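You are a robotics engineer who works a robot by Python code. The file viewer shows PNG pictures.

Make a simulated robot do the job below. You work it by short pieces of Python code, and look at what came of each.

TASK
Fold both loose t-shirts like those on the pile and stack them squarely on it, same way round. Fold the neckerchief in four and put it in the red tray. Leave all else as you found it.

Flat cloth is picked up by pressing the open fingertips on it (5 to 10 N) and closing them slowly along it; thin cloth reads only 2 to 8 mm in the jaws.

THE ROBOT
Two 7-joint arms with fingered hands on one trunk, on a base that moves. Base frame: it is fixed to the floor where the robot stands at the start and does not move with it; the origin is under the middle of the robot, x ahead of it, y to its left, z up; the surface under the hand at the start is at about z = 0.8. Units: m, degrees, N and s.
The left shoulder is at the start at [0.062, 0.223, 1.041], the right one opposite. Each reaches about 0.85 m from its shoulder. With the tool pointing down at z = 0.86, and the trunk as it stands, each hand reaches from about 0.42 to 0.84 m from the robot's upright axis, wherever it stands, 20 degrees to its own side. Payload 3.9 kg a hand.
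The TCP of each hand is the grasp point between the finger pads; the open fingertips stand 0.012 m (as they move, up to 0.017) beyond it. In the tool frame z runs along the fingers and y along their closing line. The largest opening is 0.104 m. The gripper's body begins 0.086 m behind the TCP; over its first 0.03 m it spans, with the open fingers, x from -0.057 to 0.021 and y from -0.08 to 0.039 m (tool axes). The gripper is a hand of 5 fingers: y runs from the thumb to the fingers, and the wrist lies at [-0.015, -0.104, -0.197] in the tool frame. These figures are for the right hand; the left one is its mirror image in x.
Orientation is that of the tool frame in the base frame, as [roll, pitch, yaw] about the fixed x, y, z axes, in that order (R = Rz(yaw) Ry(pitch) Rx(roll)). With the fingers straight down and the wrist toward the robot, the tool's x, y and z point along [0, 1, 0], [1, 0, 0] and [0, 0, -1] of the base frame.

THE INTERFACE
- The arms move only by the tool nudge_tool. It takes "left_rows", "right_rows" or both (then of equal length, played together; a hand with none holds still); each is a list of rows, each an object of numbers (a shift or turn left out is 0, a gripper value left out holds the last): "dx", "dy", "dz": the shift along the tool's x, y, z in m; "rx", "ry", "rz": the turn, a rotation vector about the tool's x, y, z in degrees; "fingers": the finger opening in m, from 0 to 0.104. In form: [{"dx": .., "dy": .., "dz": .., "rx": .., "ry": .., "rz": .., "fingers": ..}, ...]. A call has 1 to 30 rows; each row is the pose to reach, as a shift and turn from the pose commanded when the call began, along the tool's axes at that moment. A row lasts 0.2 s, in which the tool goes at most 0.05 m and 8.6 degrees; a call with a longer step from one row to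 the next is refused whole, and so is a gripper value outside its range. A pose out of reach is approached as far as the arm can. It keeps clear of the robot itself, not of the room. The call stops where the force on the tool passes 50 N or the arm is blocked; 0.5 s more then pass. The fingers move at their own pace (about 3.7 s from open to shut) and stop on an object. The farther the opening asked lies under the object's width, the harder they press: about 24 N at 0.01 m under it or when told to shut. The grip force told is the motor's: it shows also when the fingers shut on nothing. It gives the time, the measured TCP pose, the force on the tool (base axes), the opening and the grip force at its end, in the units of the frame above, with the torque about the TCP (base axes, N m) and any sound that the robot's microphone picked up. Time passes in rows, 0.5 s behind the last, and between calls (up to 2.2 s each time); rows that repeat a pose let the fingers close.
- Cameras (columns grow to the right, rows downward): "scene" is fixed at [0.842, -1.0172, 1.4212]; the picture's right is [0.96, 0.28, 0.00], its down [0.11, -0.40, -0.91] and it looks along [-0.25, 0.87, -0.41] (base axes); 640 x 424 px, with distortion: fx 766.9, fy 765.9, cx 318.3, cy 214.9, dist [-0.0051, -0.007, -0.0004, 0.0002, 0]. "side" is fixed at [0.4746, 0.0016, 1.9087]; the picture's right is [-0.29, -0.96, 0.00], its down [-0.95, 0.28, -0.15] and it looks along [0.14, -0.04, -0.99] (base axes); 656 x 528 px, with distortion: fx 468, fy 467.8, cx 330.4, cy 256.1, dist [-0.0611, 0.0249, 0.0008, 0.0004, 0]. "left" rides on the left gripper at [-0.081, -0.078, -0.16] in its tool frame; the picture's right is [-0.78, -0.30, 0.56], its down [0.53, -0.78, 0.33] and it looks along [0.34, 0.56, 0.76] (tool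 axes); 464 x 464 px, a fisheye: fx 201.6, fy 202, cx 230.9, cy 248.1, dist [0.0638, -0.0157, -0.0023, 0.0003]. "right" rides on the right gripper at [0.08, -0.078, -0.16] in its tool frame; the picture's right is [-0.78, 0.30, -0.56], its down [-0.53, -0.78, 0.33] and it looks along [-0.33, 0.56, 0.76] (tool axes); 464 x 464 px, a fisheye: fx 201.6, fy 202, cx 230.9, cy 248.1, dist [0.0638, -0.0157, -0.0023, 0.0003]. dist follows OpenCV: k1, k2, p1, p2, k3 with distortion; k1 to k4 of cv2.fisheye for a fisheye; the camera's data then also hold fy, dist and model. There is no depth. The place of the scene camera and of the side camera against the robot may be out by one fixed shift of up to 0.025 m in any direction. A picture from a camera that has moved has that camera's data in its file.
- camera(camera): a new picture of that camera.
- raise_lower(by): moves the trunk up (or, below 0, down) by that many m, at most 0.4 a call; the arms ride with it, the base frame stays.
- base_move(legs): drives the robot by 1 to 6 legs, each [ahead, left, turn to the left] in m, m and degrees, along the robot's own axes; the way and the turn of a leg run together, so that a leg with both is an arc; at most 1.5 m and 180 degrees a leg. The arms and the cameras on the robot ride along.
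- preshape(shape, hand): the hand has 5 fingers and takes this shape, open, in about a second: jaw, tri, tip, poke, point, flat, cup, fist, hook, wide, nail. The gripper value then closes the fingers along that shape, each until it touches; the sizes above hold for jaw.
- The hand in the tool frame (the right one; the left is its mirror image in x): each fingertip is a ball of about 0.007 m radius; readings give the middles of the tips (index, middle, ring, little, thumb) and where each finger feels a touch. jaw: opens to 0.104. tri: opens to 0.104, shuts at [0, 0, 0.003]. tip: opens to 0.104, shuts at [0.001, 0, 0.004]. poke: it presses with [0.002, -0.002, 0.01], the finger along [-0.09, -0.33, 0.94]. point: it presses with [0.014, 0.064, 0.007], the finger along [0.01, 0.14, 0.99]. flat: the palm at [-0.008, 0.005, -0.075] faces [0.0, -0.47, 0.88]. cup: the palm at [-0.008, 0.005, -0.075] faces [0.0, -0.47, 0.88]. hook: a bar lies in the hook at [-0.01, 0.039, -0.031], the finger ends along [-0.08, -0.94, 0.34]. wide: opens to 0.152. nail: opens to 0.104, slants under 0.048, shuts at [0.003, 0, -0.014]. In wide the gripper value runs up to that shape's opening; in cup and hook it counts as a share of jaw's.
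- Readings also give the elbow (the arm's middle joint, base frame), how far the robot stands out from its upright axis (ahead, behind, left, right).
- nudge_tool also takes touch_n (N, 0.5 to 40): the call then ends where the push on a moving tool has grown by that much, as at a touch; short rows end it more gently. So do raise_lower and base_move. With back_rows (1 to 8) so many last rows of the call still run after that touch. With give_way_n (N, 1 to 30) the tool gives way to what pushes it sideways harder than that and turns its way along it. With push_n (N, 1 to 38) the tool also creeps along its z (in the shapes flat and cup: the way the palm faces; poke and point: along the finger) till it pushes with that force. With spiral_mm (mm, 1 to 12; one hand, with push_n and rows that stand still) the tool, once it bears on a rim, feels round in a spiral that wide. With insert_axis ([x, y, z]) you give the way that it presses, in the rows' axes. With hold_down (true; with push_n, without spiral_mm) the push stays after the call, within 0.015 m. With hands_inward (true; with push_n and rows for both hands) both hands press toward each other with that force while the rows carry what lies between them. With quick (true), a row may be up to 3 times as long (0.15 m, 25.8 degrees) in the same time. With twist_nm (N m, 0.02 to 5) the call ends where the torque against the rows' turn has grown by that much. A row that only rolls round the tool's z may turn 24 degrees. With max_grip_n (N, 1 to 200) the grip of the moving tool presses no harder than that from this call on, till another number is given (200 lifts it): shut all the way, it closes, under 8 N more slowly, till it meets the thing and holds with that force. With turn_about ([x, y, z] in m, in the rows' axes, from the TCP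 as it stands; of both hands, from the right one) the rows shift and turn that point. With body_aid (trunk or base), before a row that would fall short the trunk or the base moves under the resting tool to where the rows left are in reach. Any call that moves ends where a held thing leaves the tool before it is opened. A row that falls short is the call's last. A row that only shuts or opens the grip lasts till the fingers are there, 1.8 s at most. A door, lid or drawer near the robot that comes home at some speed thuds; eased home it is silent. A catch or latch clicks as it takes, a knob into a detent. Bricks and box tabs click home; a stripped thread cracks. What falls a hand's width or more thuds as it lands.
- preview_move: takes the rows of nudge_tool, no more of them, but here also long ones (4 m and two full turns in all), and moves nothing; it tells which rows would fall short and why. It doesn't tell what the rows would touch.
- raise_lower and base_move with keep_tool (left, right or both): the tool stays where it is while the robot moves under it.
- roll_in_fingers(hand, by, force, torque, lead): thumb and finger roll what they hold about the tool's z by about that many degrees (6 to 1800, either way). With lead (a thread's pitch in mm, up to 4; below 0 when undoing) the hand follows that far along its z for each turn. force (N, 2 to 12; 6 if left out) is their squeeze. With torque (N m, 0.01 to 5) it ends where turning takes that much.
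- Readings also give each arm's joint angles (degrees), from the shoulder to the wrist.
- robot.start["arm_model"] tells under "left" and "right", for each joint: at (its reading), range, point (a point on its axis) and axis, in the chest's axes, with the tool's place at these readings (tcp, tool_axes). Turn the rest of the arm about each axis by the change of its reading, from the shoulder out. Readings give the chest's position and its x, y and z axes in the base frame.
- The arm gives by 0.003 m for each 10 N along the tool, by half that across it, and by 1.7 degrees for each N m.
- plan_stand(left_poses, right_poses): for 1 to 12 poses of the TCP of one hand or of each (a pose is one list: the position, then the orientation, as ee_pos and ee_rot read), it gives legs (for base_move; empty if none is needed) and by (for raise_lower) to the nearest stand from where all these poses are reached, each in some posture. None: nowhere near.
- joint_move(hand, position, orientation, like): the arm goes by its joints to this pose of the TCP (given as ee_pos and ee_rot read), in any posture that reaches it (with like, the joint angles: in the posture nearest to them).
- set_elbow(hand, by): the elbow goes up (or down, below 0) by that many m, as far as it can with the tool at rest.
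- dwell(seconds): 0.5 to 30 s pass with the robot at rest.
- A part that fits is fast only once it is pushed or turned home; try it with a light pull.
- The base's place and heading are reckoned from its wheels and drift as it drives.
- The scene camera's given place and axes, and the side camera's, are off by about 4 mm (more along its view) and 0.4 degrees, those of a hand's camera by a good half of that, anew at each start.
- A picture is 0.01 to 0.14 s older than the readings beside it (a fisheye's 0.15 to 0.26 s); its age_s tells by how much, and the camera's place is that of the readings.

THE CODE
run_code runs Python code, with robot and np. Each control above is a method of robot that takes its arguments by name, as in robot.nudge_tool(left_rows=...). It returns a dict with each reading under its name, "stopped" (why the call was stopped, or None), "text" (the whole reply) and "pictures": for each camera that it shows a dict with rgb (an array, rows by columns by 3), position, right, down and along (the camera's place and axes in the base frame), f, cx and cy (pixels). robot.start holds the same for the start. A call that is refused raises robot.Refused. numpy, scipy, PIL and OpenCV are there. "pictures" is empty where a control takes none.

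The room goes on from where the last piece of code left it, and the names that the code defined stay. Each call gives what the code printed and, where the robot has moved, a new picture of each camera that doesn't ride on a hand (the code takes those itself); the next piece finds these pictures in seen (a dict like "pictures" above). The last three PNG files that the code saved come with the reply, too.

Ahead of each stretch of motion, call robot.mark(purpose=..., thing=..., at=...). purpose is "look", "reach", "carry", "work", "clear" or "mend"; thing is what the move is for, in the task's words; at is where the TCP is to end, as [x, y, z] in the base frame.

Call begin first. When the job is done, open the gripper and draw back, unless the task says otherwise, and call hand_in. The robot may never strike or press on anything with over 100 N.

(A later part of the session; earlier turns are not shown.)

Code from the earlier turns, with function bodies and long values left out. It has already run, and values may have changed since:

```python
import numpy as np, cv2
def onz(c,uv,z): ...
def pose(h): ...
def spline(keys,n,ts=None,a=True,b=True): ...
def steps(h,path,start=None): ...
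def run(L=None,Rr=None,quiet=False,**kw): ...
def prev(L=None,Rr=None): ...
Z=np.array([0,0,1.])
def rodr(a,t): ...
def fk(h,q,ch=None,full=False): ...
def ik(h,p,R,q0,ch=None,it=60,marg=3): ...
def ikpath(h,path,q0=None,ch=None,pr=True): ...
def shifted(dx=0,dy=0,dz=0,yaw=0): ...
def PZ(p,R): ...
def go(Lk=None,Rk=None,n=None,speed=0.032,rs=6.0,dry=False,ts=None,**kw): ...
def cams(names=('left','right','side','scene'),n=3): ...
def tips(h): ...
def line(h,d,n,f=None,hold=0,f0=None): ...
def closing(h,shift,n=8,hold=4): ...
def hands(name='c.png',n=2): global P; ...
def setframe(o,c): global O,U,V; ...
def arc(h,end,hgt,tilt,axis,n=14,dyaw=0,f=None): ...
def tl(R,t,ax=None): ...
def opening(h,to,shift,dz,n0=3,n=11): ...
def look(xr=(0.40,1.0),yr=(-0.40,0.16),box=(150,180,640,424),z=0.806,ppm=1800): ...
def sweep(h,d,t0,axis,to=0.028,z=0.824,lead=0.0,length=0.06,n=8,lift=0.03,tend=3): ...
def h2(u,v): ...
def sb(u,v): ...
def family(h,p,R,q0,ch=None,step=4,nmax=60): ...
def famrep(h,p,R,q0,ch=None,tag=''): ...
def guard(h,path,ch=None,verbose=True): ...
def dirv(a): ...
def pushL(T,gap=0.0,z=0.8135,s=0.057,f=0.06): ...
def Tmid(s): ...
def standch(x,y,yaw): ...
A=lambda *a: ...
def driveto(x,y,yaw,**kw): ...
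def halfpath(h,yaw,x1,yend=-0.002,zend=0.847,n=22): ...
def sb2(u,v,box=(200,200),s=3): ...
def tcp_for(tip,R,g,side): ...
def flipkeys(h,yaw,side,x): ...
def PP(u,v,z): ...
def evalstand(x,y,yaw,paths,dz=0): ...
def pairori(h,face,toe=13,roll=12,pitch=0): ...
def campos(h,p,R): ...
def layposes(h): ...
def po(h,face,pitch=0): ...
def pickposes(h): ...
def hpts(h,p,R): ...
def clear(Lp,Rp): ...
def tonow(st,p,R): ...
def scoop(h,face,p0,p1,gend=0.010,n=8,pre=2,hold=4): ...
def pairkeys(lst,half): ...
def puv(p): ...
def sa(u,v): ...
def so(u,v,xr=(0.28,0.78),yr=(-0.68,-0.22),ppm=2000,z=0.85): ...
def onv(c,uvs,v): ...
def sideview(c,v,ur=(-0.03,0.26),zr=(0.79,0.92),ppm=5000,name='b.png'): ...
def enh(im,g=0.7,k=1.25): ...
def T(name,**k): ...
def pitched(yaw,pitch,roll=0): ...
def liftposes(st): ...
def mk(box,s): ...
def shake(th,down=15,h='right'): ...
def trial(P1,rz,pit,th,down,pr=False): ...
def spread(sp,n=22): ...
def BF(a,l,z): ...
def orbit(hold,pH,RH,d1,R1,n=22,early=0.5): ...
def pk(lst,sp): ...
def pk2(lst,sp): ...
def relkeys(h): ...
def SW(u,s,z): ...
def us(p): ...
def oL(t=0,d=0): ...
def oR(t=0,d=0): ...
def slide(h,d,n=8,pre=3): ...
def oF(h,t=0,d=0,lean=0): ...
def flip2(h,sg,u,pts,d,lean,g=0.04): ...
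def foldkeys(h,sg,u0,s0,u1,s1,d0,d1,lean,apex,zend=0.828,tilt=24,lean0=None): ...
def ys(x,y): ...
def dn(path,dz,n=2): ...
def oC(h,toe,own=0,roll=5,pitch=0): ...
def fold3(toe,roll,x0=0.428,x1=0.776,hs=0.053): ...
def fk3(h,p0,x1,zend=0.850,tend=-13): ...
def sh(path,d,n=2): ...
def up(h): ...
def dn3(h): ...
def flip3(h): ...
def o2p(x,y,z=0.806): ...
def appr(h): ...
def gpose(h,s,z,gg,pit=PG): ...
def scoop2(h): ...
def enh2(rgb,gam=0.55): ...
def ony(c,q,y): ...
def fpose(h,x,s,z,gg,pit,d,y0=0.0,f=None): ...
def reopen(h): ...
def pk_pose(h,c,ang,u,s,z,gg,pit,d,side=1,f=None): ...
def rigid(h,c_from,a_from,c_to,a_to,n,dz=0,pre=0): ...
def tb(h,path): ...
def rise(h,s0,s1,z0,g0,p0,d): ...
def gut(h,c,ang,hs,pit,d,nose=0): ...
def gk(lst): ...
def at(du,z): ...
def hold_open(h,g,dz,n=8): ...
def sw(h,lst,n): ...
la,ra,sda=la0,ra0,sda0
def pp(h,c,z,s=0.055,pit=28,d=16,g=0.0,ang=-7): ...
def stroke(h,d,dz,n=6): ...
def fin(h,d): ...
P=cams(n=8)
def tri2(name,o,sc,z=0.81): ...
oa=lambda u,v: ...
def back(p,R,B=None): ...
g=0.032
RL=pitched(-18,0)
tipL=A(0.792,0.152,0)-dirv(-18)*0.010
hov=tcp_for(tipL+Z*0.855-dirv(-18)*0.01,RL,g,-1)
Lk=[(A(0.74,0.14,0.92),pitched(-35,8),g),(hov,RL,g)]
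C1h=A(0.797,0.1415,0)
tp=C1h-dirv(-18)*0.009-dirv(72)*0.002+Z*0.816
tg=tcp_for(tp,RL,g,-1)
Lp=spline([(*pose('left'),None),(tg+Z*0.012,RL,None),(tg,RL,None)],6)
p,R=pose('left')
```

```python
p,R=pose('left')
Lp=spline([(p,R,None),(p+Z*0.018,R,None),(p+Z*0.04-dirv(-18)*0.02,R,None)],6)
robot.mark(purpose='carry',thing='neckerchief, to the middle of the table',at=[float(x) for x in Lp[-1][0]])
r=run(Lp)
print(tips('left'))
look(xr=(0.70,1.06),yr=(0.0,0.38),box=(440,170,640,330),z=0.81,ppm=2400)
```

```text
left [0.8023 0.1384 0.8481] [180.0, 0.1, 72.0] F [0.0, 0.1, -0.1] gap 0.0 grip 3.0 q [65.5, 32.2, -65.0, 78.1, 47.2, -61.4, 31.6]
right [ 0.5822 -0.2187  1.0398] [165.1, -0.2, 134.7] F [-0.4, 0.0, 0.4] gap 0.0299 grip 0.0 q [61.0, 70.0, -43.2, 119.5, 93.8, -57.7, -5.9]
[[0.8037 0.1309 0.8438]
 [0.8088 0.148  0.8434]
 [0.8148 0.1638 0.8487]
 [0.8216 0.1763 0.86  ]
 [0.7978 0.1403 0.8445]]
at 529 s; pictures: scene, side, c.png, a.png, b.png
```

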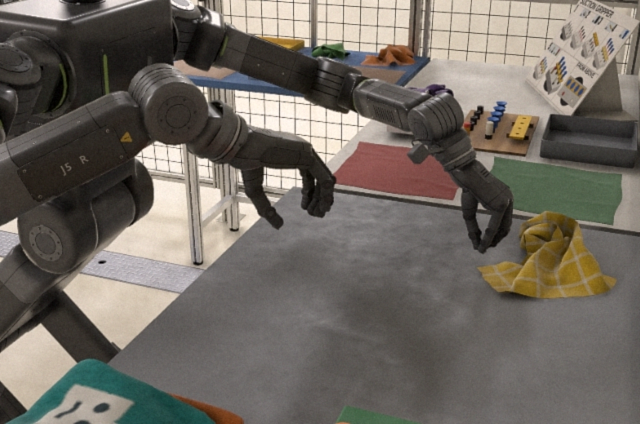

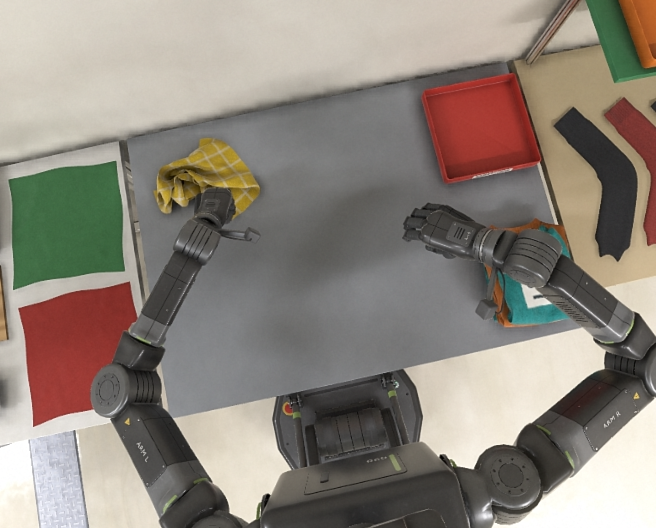

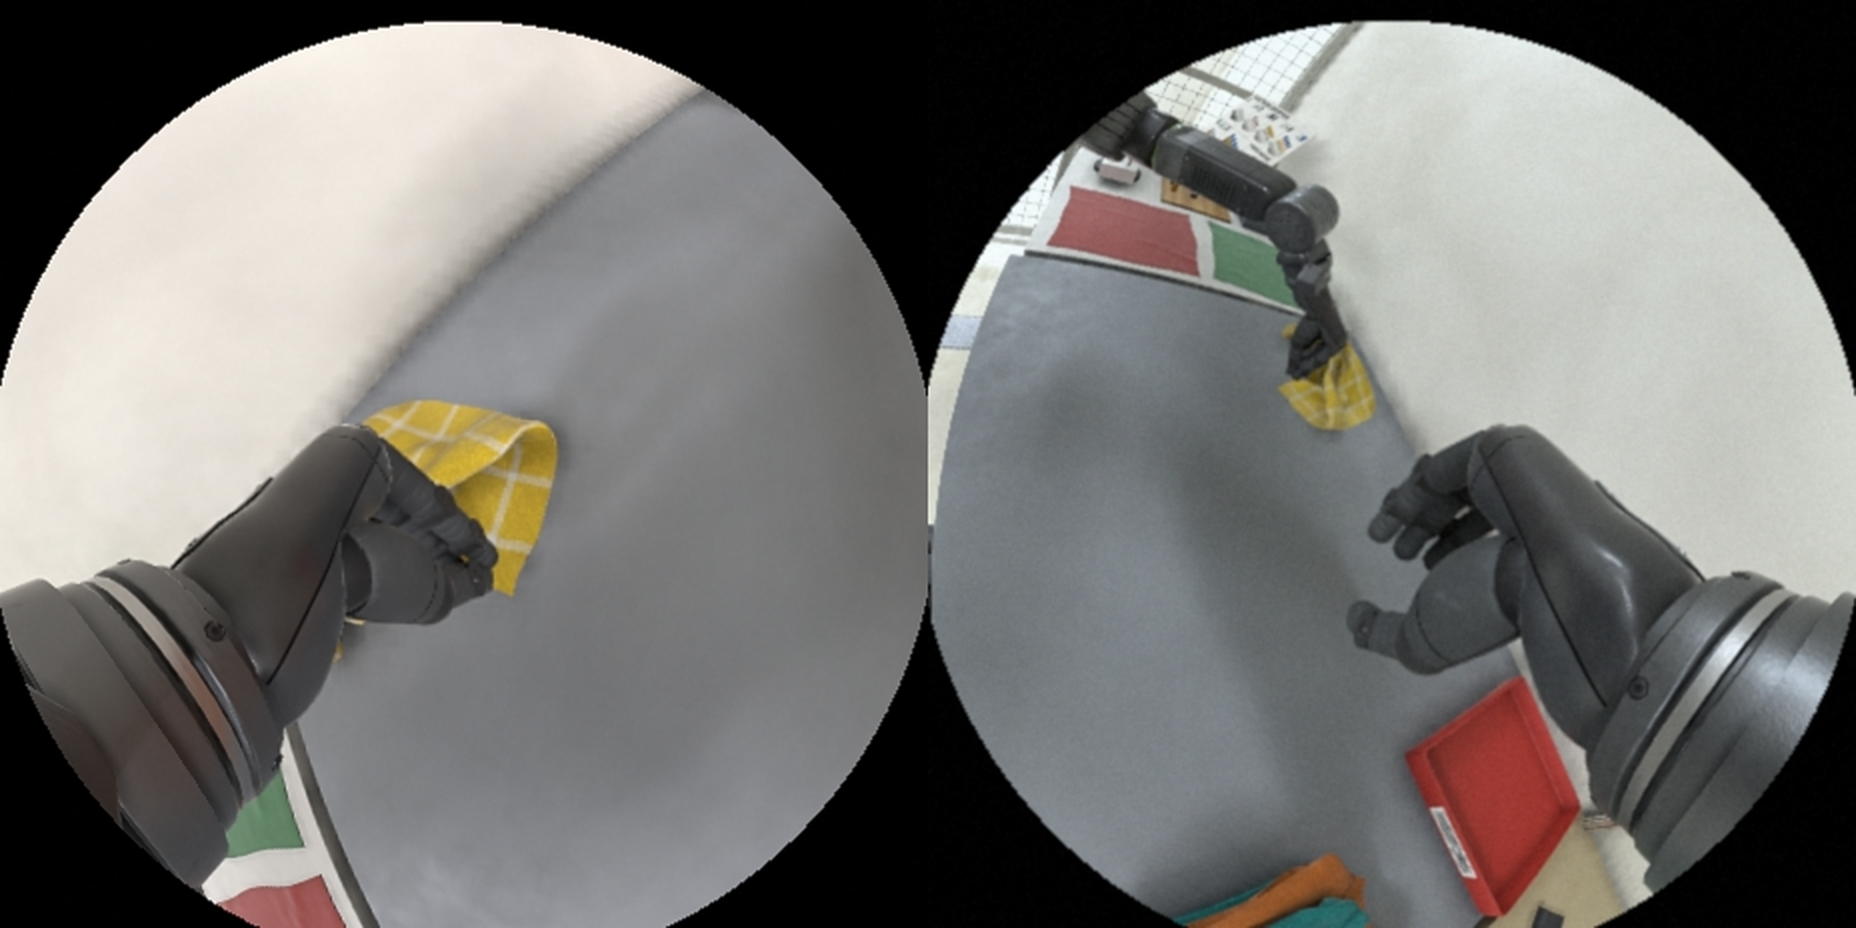

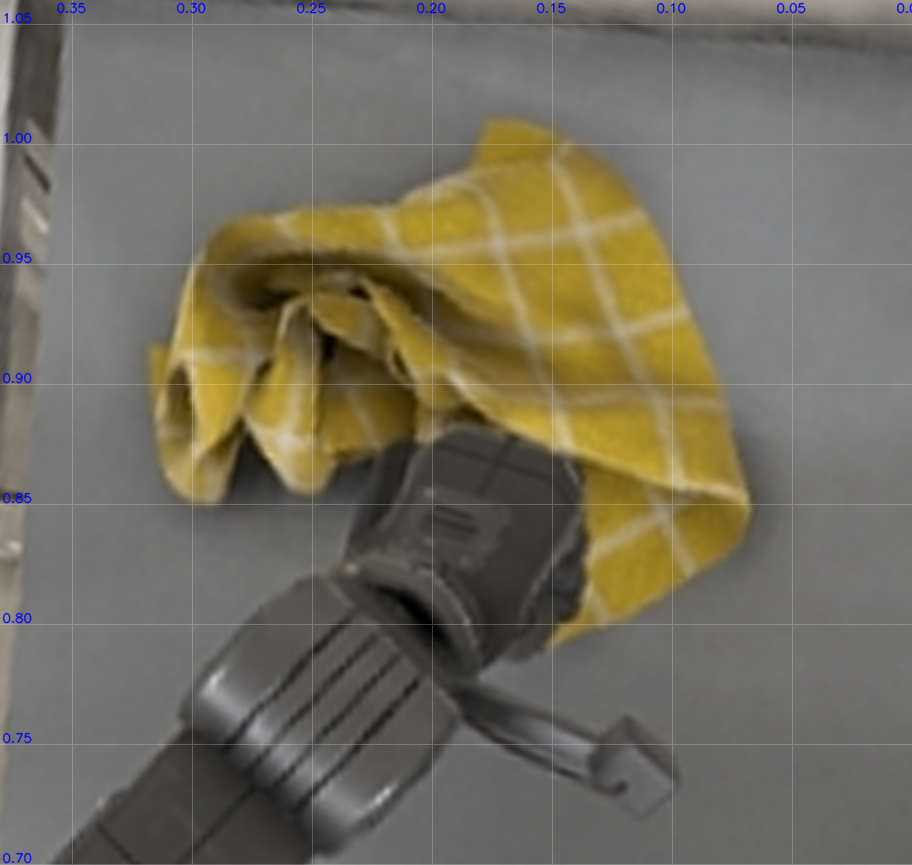

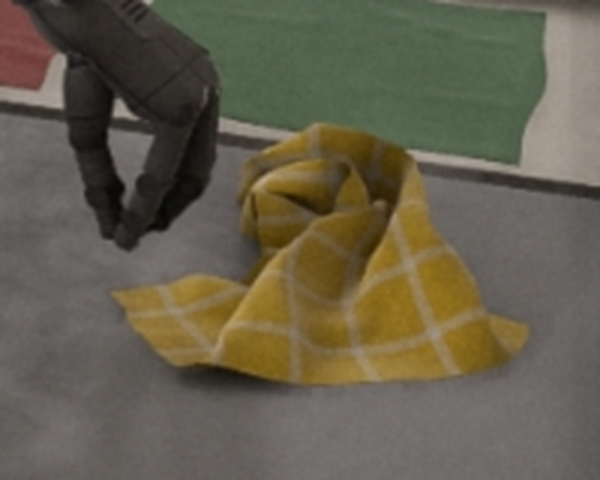

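```python
c=onz(P['left'],[la(513,597)],0.807)[0]; print('corner',c)
st=A(c[0],c[1],0)+dirv(-18)*0.030-dirv(72)*0.003
R1=pitched(-14,0)
Lp=spline([(*pose('left'),None),(st+Z*0.835,R1,None),(st+Z*0.819,R1,None)],6)
robot.mark(purpose='mend',thing='neckerchief: missed pinch, draw its corner to mid-table',at=[0.52,0.17,0.813])
r=run(Lp,quiet=True)
p,R=pose('left'); z=p[2]
ks=[(p,R,None),(A(0.69,0.04,z),pitched(5,0),None),(A(0.585,0.05,z),pitched(-10,0),None),(A(0.53,0.16,z),pitched(-38,0),None)]
Lp=[(p,R,None)]*4+spline(ks,26)
print(steps('left',Lp)); guard('left',Lp); rr=prev(Lp)
if 'every row' in rr['text']:
    r=run(Lp,push_n=4.5)
look(xr=(0.45,1.0),yr=(-0.2,0.38),box=(280,180,640,380),z=0.81,ppm=1600)
```

```text
corner [0.7946 0.1419 0.807 ]
[np.float64(0.023060099172387702), np.float64(3.4711312080119385)]
left margins [105  44  71  11 121  24  98] elbow z>=0.97 wrist z>=1.02 err 0.000 end q [ 51  62 -76 133  35 -57  45]
every row is in reach
left fingertips at the last pose, as now bent (base frame): [[0.53, 0.15, 0.814], [0.539, 0.165, 0.814], [0.551, 0.178, 0.818], [0.561, 0.188, 0.83], [0.527, 0.162, 0.815]]
left [0.53   0.1576 0.8127] [179.7, 0.3, 52.2] F [0.0, -0.9, 4.3] gap 0.0 grip 11.9 q [45.0, 61.3, -70.7, 132.8, 33.5, -58.1, 43.9]
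right [ 0.5809 -0.2183  1.0404] [165.0, -0.1, 134.8] F [-0.7, 0.2, 0.2] gap 0.0299 grip 0.1 q [61.0, 70.0, -43.2, 119.4, 93.8, -57.7, -5.9]
at 537 s; pictures: scene, side, c.png, a.png, b.png
```

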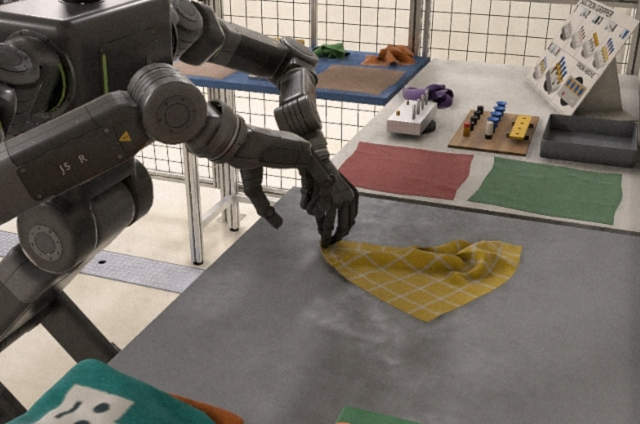

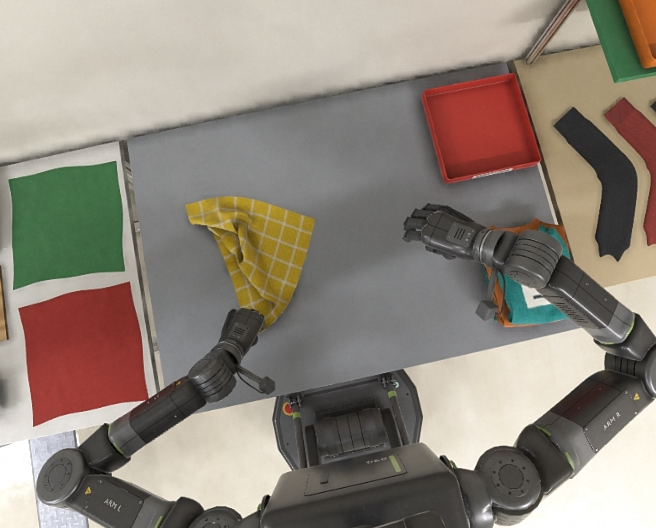

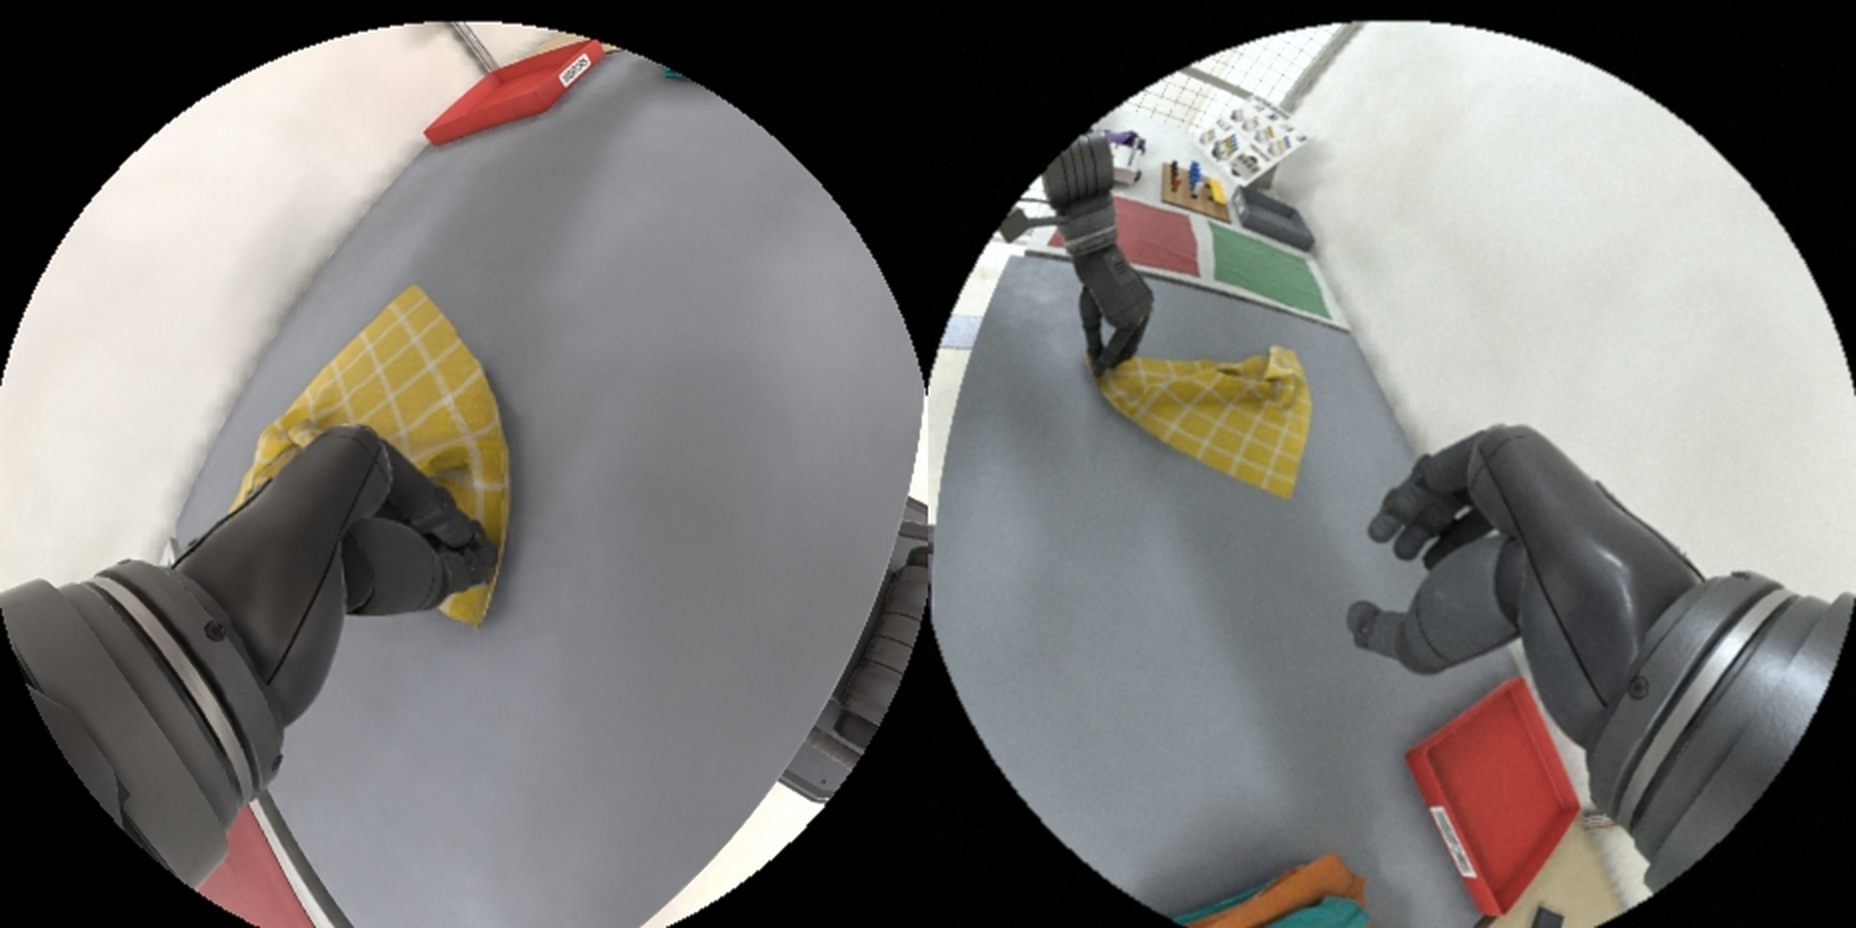

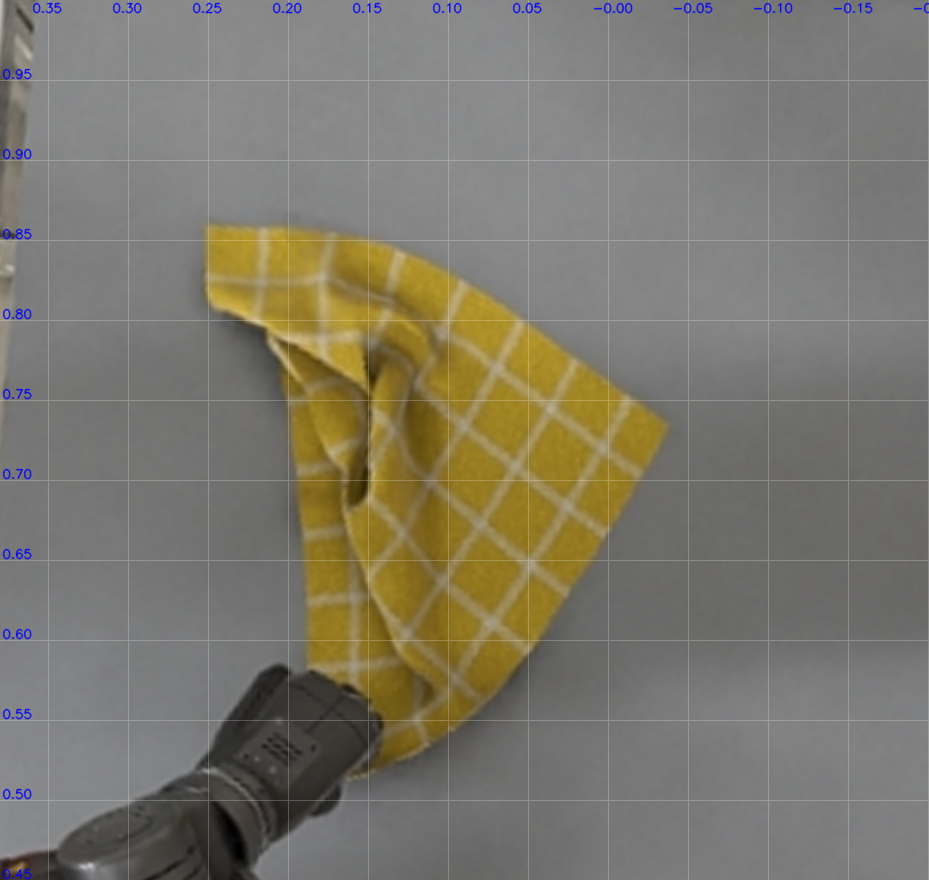

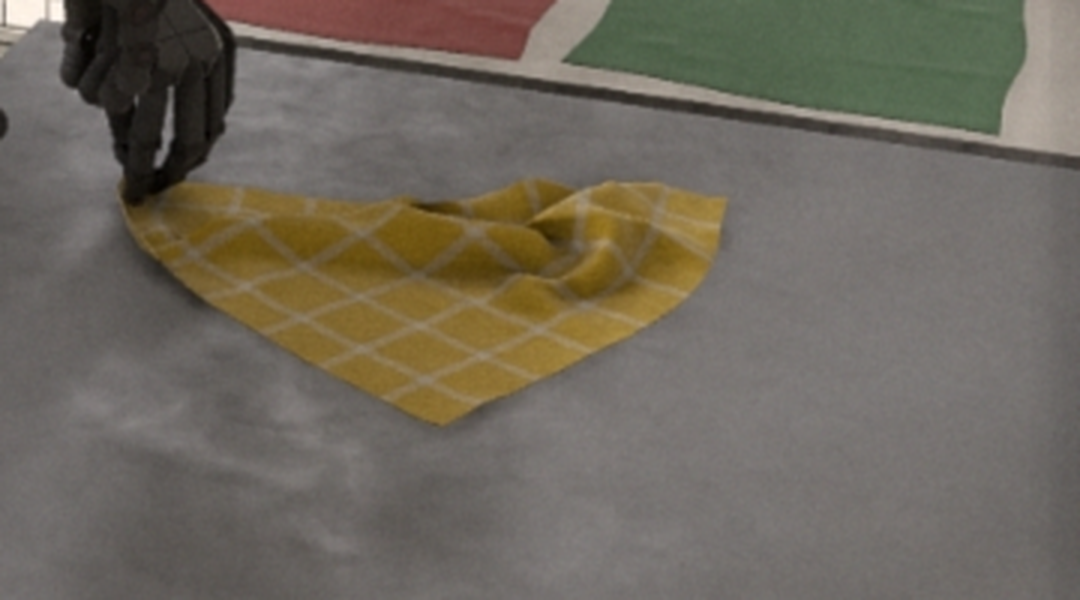

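```python
C2h=T('C2',l=(415,285),r=(1292,497)); print(np.round(onz(P['right'],[ra(1292,497),ra(1265,487),ra(1232,474),ra(1299,470)],0.807),4), np.round(onz(P['left'],[la(415,285)],0.807),4))
e=onz(P['left'],[la(480,628),la(494,590),la(503,540),la(509,487),la(441,611)],0.807); print(np.round(e,4))
C1h=e[0]
g=0.05
yL,yR=-35,97
RL=pitched(yL,0); RR=pitched(yR,0)
tL=A(C1h[0],C1h[1],0)+dirv(yL)*0.010; tR=A(C2h[0],C2h[1],0)+dirv(yR)*0.010
p,R=pose('left')
Lp=spline([(p,R,None),(p+Z*0.018,R,0.02),(tcp_for(tL+Z*0.835,RL,g,-1),RL,g)],18,ts=[0,0.3,1])
Rp=spline([(*pose('right'),None),(tcp_for(tR+Z*0.90-dirv(yR)*0.04,RR,g,-1),pitched(yR-10,3),g),(tcp_for(tR+Z*0.84,RR,g,-1),RR,g)],18)
print(clear(Lp,Rp).min(),steps('right',Rp)); guard('left',Lp); guard('right',Rp); prev(Lp,Rp)
```

```text
C2 [ 0.74  -0.046  0.798] [array([-1.1, -0.1]), array([-0.6,  0.6])]
[[ 0.7351 -0.0496  0.807 ]
 [ 0.7027 -0.0318  0.807 ]
 [ 0.6652 -0.0101  0.807 ]
 [ 0.764  -0.0107  0.807 ]] [[ 0.7193 -0.0357  0.807 ]]
[[0.5137 0.1801 0.807 ]
 [0.5161 0.161  0.807 ]
 [0.5238 0.1378 0.807 ]
 [0.5341 0.1122 0.807 ]
 [0.5384 0.1838 0.807 ]]
0.127 [np.float64(0.027231733435004738), np.float64(3.7567074404277316)]
left margins [111  83  76  10 126  52 128] elbow z>=1.03 wrist z>=1.01 err 0.000 end q [ 49  60 -69 132  38 -63  44]
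right margins [95 24 84 26 69 36 94] elbow z>=1.06 wrist z>=1.04 err 0.000 end q [ 74   1 -63  33  94 -79 -78]
every row is in reach
left fingertips at the last pose, as now bent (base frame): [[0.549, 0.148, 0.831], [0.555, 0.165, 0.832], [0.565, 0.179, 0.836], [0.574, 0.189, 0.848], [0.549, 0.157, 0.833]]
right fingertips at the last pose, as now bent (base frame): [[0.727, 0.016, 0.839], [0.744, 0.018, 0.839], [0.761, 0.021, 0.843], [0.776, 0.024, 0.855], [0.739, -0.028, 0.84]]
at 537 s; pictures: scene, side
```

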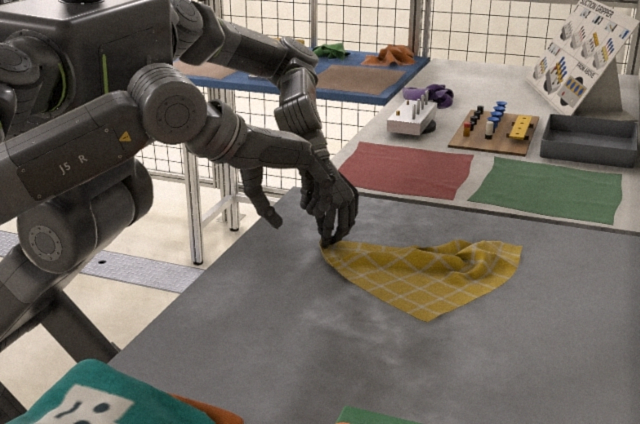

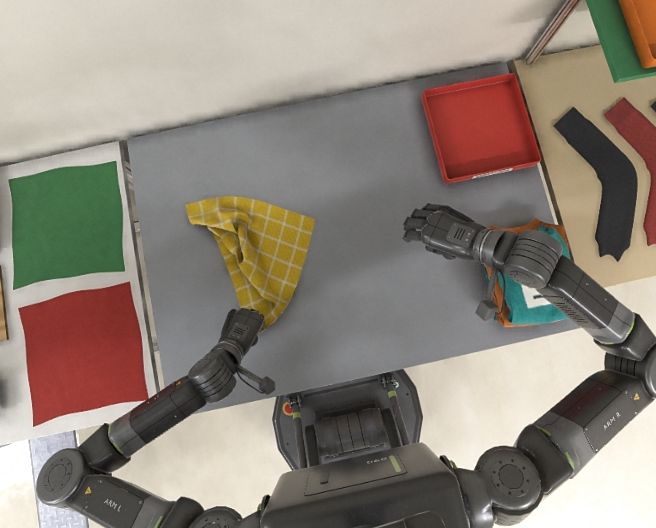

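```python
C1h=onz(P['left'],[la(480,628)],0.804)[0]; C2h=A(0.739,-0.047,0.803); print(C1h)
yL,yR=-26,89
RL=pitched(yL,0); RR=pitched(yR,0)
tL=A(C1h[0],C1h[1],0)+dirv(-36)*0.011; tR=A(C2h[0],C2h[1],0)+dirv(102)*0.011
p,R=pose('left')
Lp=spline([(p,R,None),(p+Z*0.018,R,0.02),(tcp_for(tL+Z*0.833,RL,g,-1),RL,g)],18,ts=[0,0.3,1])
Rp=spline([(*pose('right'),None),(tcp_for(tR+Z*0.90-dirv(yR)*0.04,RR,g,-1),pitched(yR-10,3),g),(tcp_for(tR+Z*0.835,RR,g,-1),RR,g)],18)
guard('right',Rp+[(tcp_for(tR+Z*0.808,RR,g,-1),RR,g)])
robot.mark(purpose='reach',thing='two near corners of the neckerchief',at=[float(x) for x in Rp[-1][0]])
r=run(Lp,Rp)
look(xr=(0.45,1.0),yr=(-0.2,0.38),box=(280,180,640,380),z=0.804,ppm=1600)
print(tips('left'),tips('right'))
```

```text
[0.5154 0.1807 0.804 ]
right margins [ 97  26  84  26  71  41 100] elbow z>=1.04 wrist z>=1.01 err 0.000 end q [ 70   3 -63  37  92 -72 -72]
left [0.5538 0.1612 0.8337] [-179.6, -0.1, 64.2] F [-0.3, -0.1, -0.3] gap 0.0489 grip 0.2 q [47.0, 57.4, -67.1, 133.1, 32.3, -70.1, 54.0]
right [ 0.7391 -0.0042  0.8385] [-180.0, -0.2, 179.0] F [-0.4, 0.0, 0.3] gap 0.0484 grip 0.0 q [71.1, 4.8, -60.9, 42.2, 89.7, -74.6, -67.5]
[[0.5801 0.1408 0.8297]
 [0.5876 0.1575 0.8296]
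 [0.5958 0.1712 0.8335]
 [0.6036 0.1851 0.8453]
 [0.5233 0.1757 0.8313]] [[ 0.7337  0.0276  0.8342]
 [ 0.7506  0.0278  0.8347]
 [ 0.7677  0.0275  0.8388]
 [ 0.783   0.0288  0.8501]
 [ 0.7374 -0.0363  0.8349]]
at 542 s; pictures: scene, side, c.png, a.png, b.png
```

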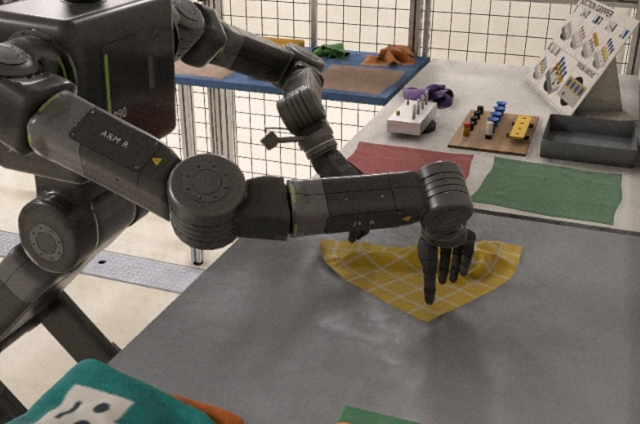

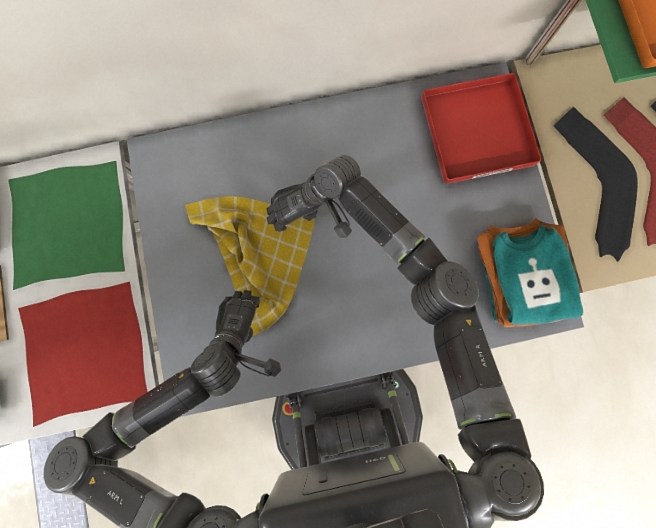

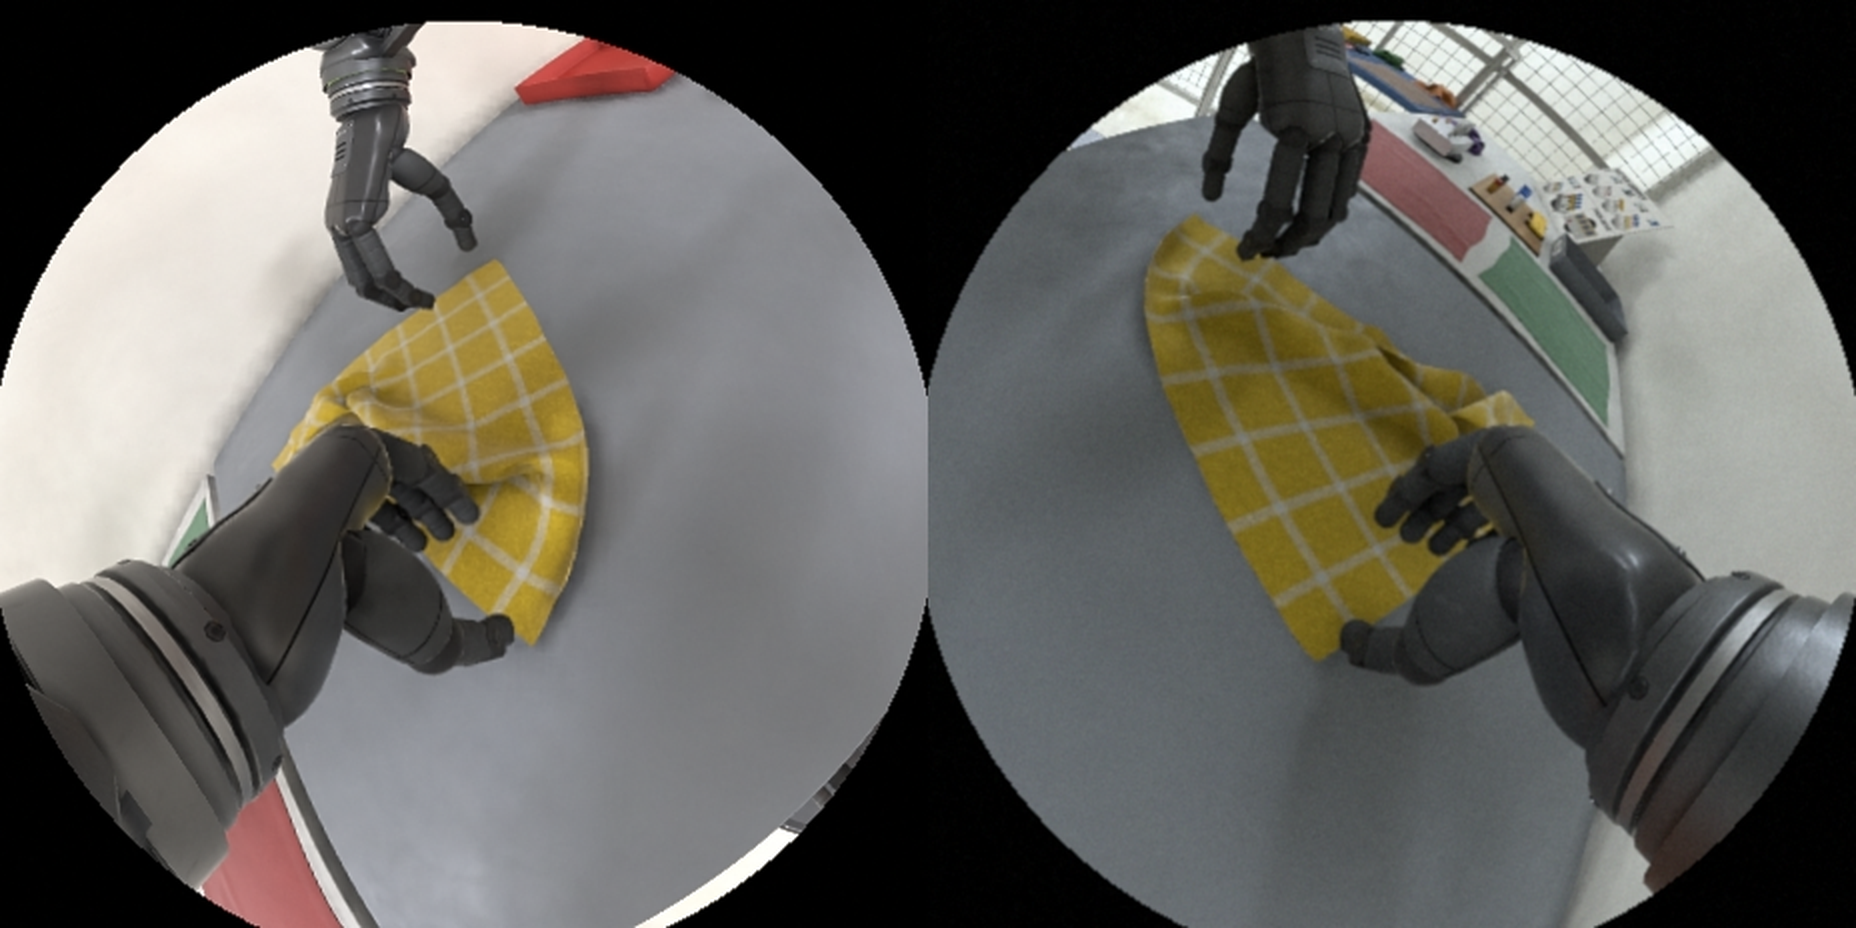

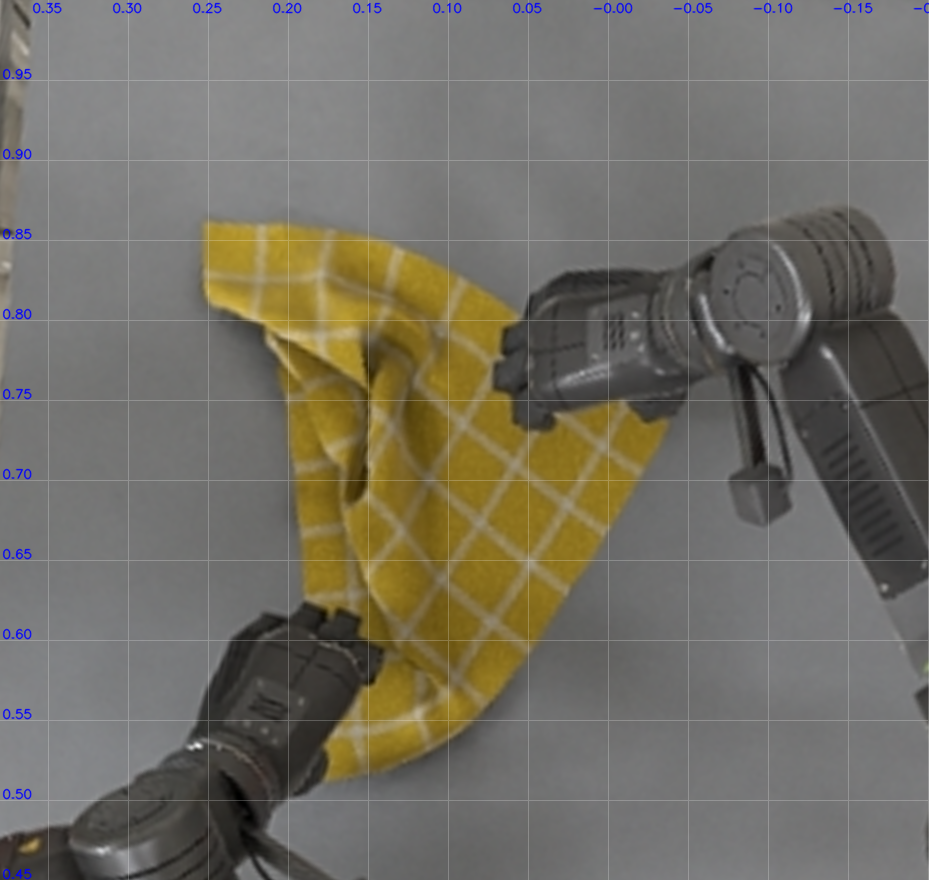

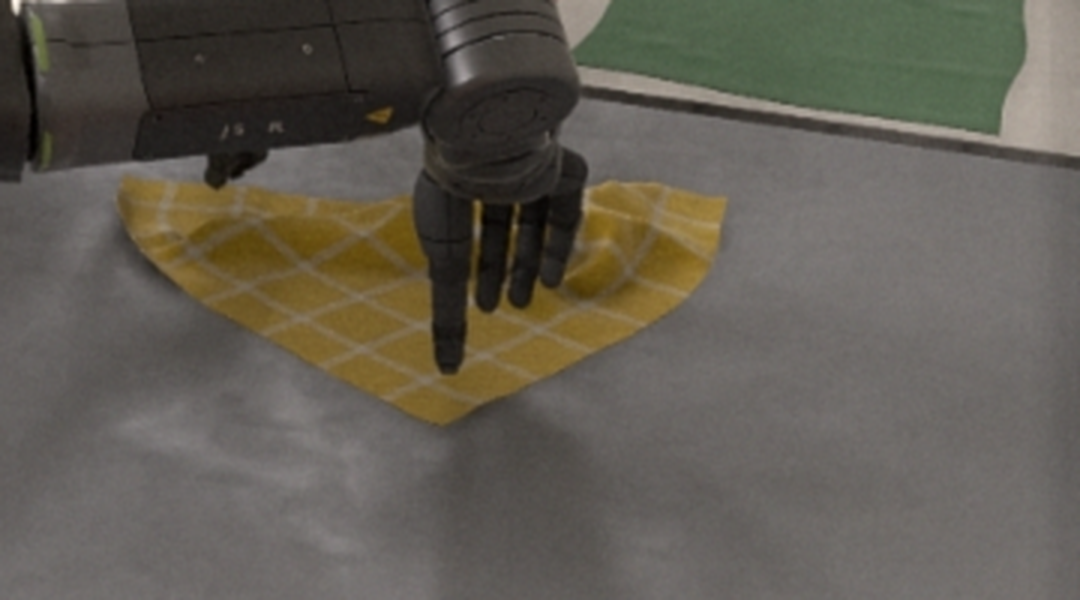

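```python
C1h=T('C1',l=(532,647),r=(1194,214)); C2h=T('C2',l=(496,260),r=(1318,660))
T('L11',l=(523,575),r=(1207,252)); T('R11',l=(485,293),r=(1321,579))
print(np.round(onz(P['left'],[la(532,647)],0.804),4),np.round(onz(P['right'],[ra(1318,660)],0.802),4))
```

```text
C1 [0.514 0.175 0.807] [array([ 0.7, -0. ]), array([ 0.5, -0.1])]
C2 [ 0.741 -0.049  0.797] [array([-0.1,  0. ]), array([-0.1,  0.1])]
L11 [0.546 0.152 0.801] [array([-0.3,  0. ]), array([-0.2,  0.1])]
R11 [ 0.724 -0.009  0.797] [array([-1.1,  0.1]), array([-1.6,  0.6])]
[[0.5158 0.1761 0.804 ]] [[ 0.7389 -0.0494  0.802 ]]
at 542 s; pictures: none, as the robot has not moved
```

```python
tL=A(0.5148,0.1756,0.815)+dirv(-33)*0.011; tR=A(0.740,-0.0493,0.815)+dirv(100)*0.011
Lp=spline([(*pose('left'),None),(tcp_for(tL,RL,0.049,-1),RL,None)],4); Rp=spline([(*pose('right'),None),(tcp_for(tR,RR,0.0485,-1),RR,None)],4)
robot.mark(purpose='reach',thing='two near corners of the neckerchief',at=[float(x) for x in Rp[-1][0]])
r=run(Lp,Rp,quiet=True)
r=run([(*pose('left'),None)]*5+closing('left',0,13,3),[(*pose('right'),None)]*5+closing('right',0,13,3),push_n=8,max_grip_n=12)
print(tips('left'),tips('right'))
look(xr=(0.45,1.0),yr=(-0.2,0.38),box=(280,180,640,380),z=0.804,ppm=1600)
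```

```text
left [0.5538 0.1539 0.8111] [179.3, -0.2, 64.1] F [1.2, -0.5, 8.6] gap 0.0109 grip 12.0 q [44.0, 55.6, -68.4, 131.1, 27.0, -68.1, 54.9]
right [ 0.7393 -0.0056  0.8107] [179.6, 0.2, 178.9] F [1.2, 0.5, 8.2] gap 0.0112 grip 11.5 q [70.0, 3.9, -63.1, 38.5, 91.7, -71.8, -71.3]
  > right_touch: [[0.0098, 0.0115, 0.0113], -, -, -, -]
[[0.5609 0.1436 0.8091]
 [0.5679 0.1596 0.8096]
 [0.5736 0.1757 0.8109]
 [0.5812 0.1877 0.8237]
 [0.5509 0.1542 0.8108]] [[ 0.7335  0.0051  0.8081]
 [ 0.7506  0.006   0.8082]
 [ 0.7668  0.0023  0.8108]
 [ 0.7825  0.0034  0.8233]
 [ 0.7378 -0.0096  0.8104]]
at 548 s; pictures: scene, side, c.png, a.png, b.png
```

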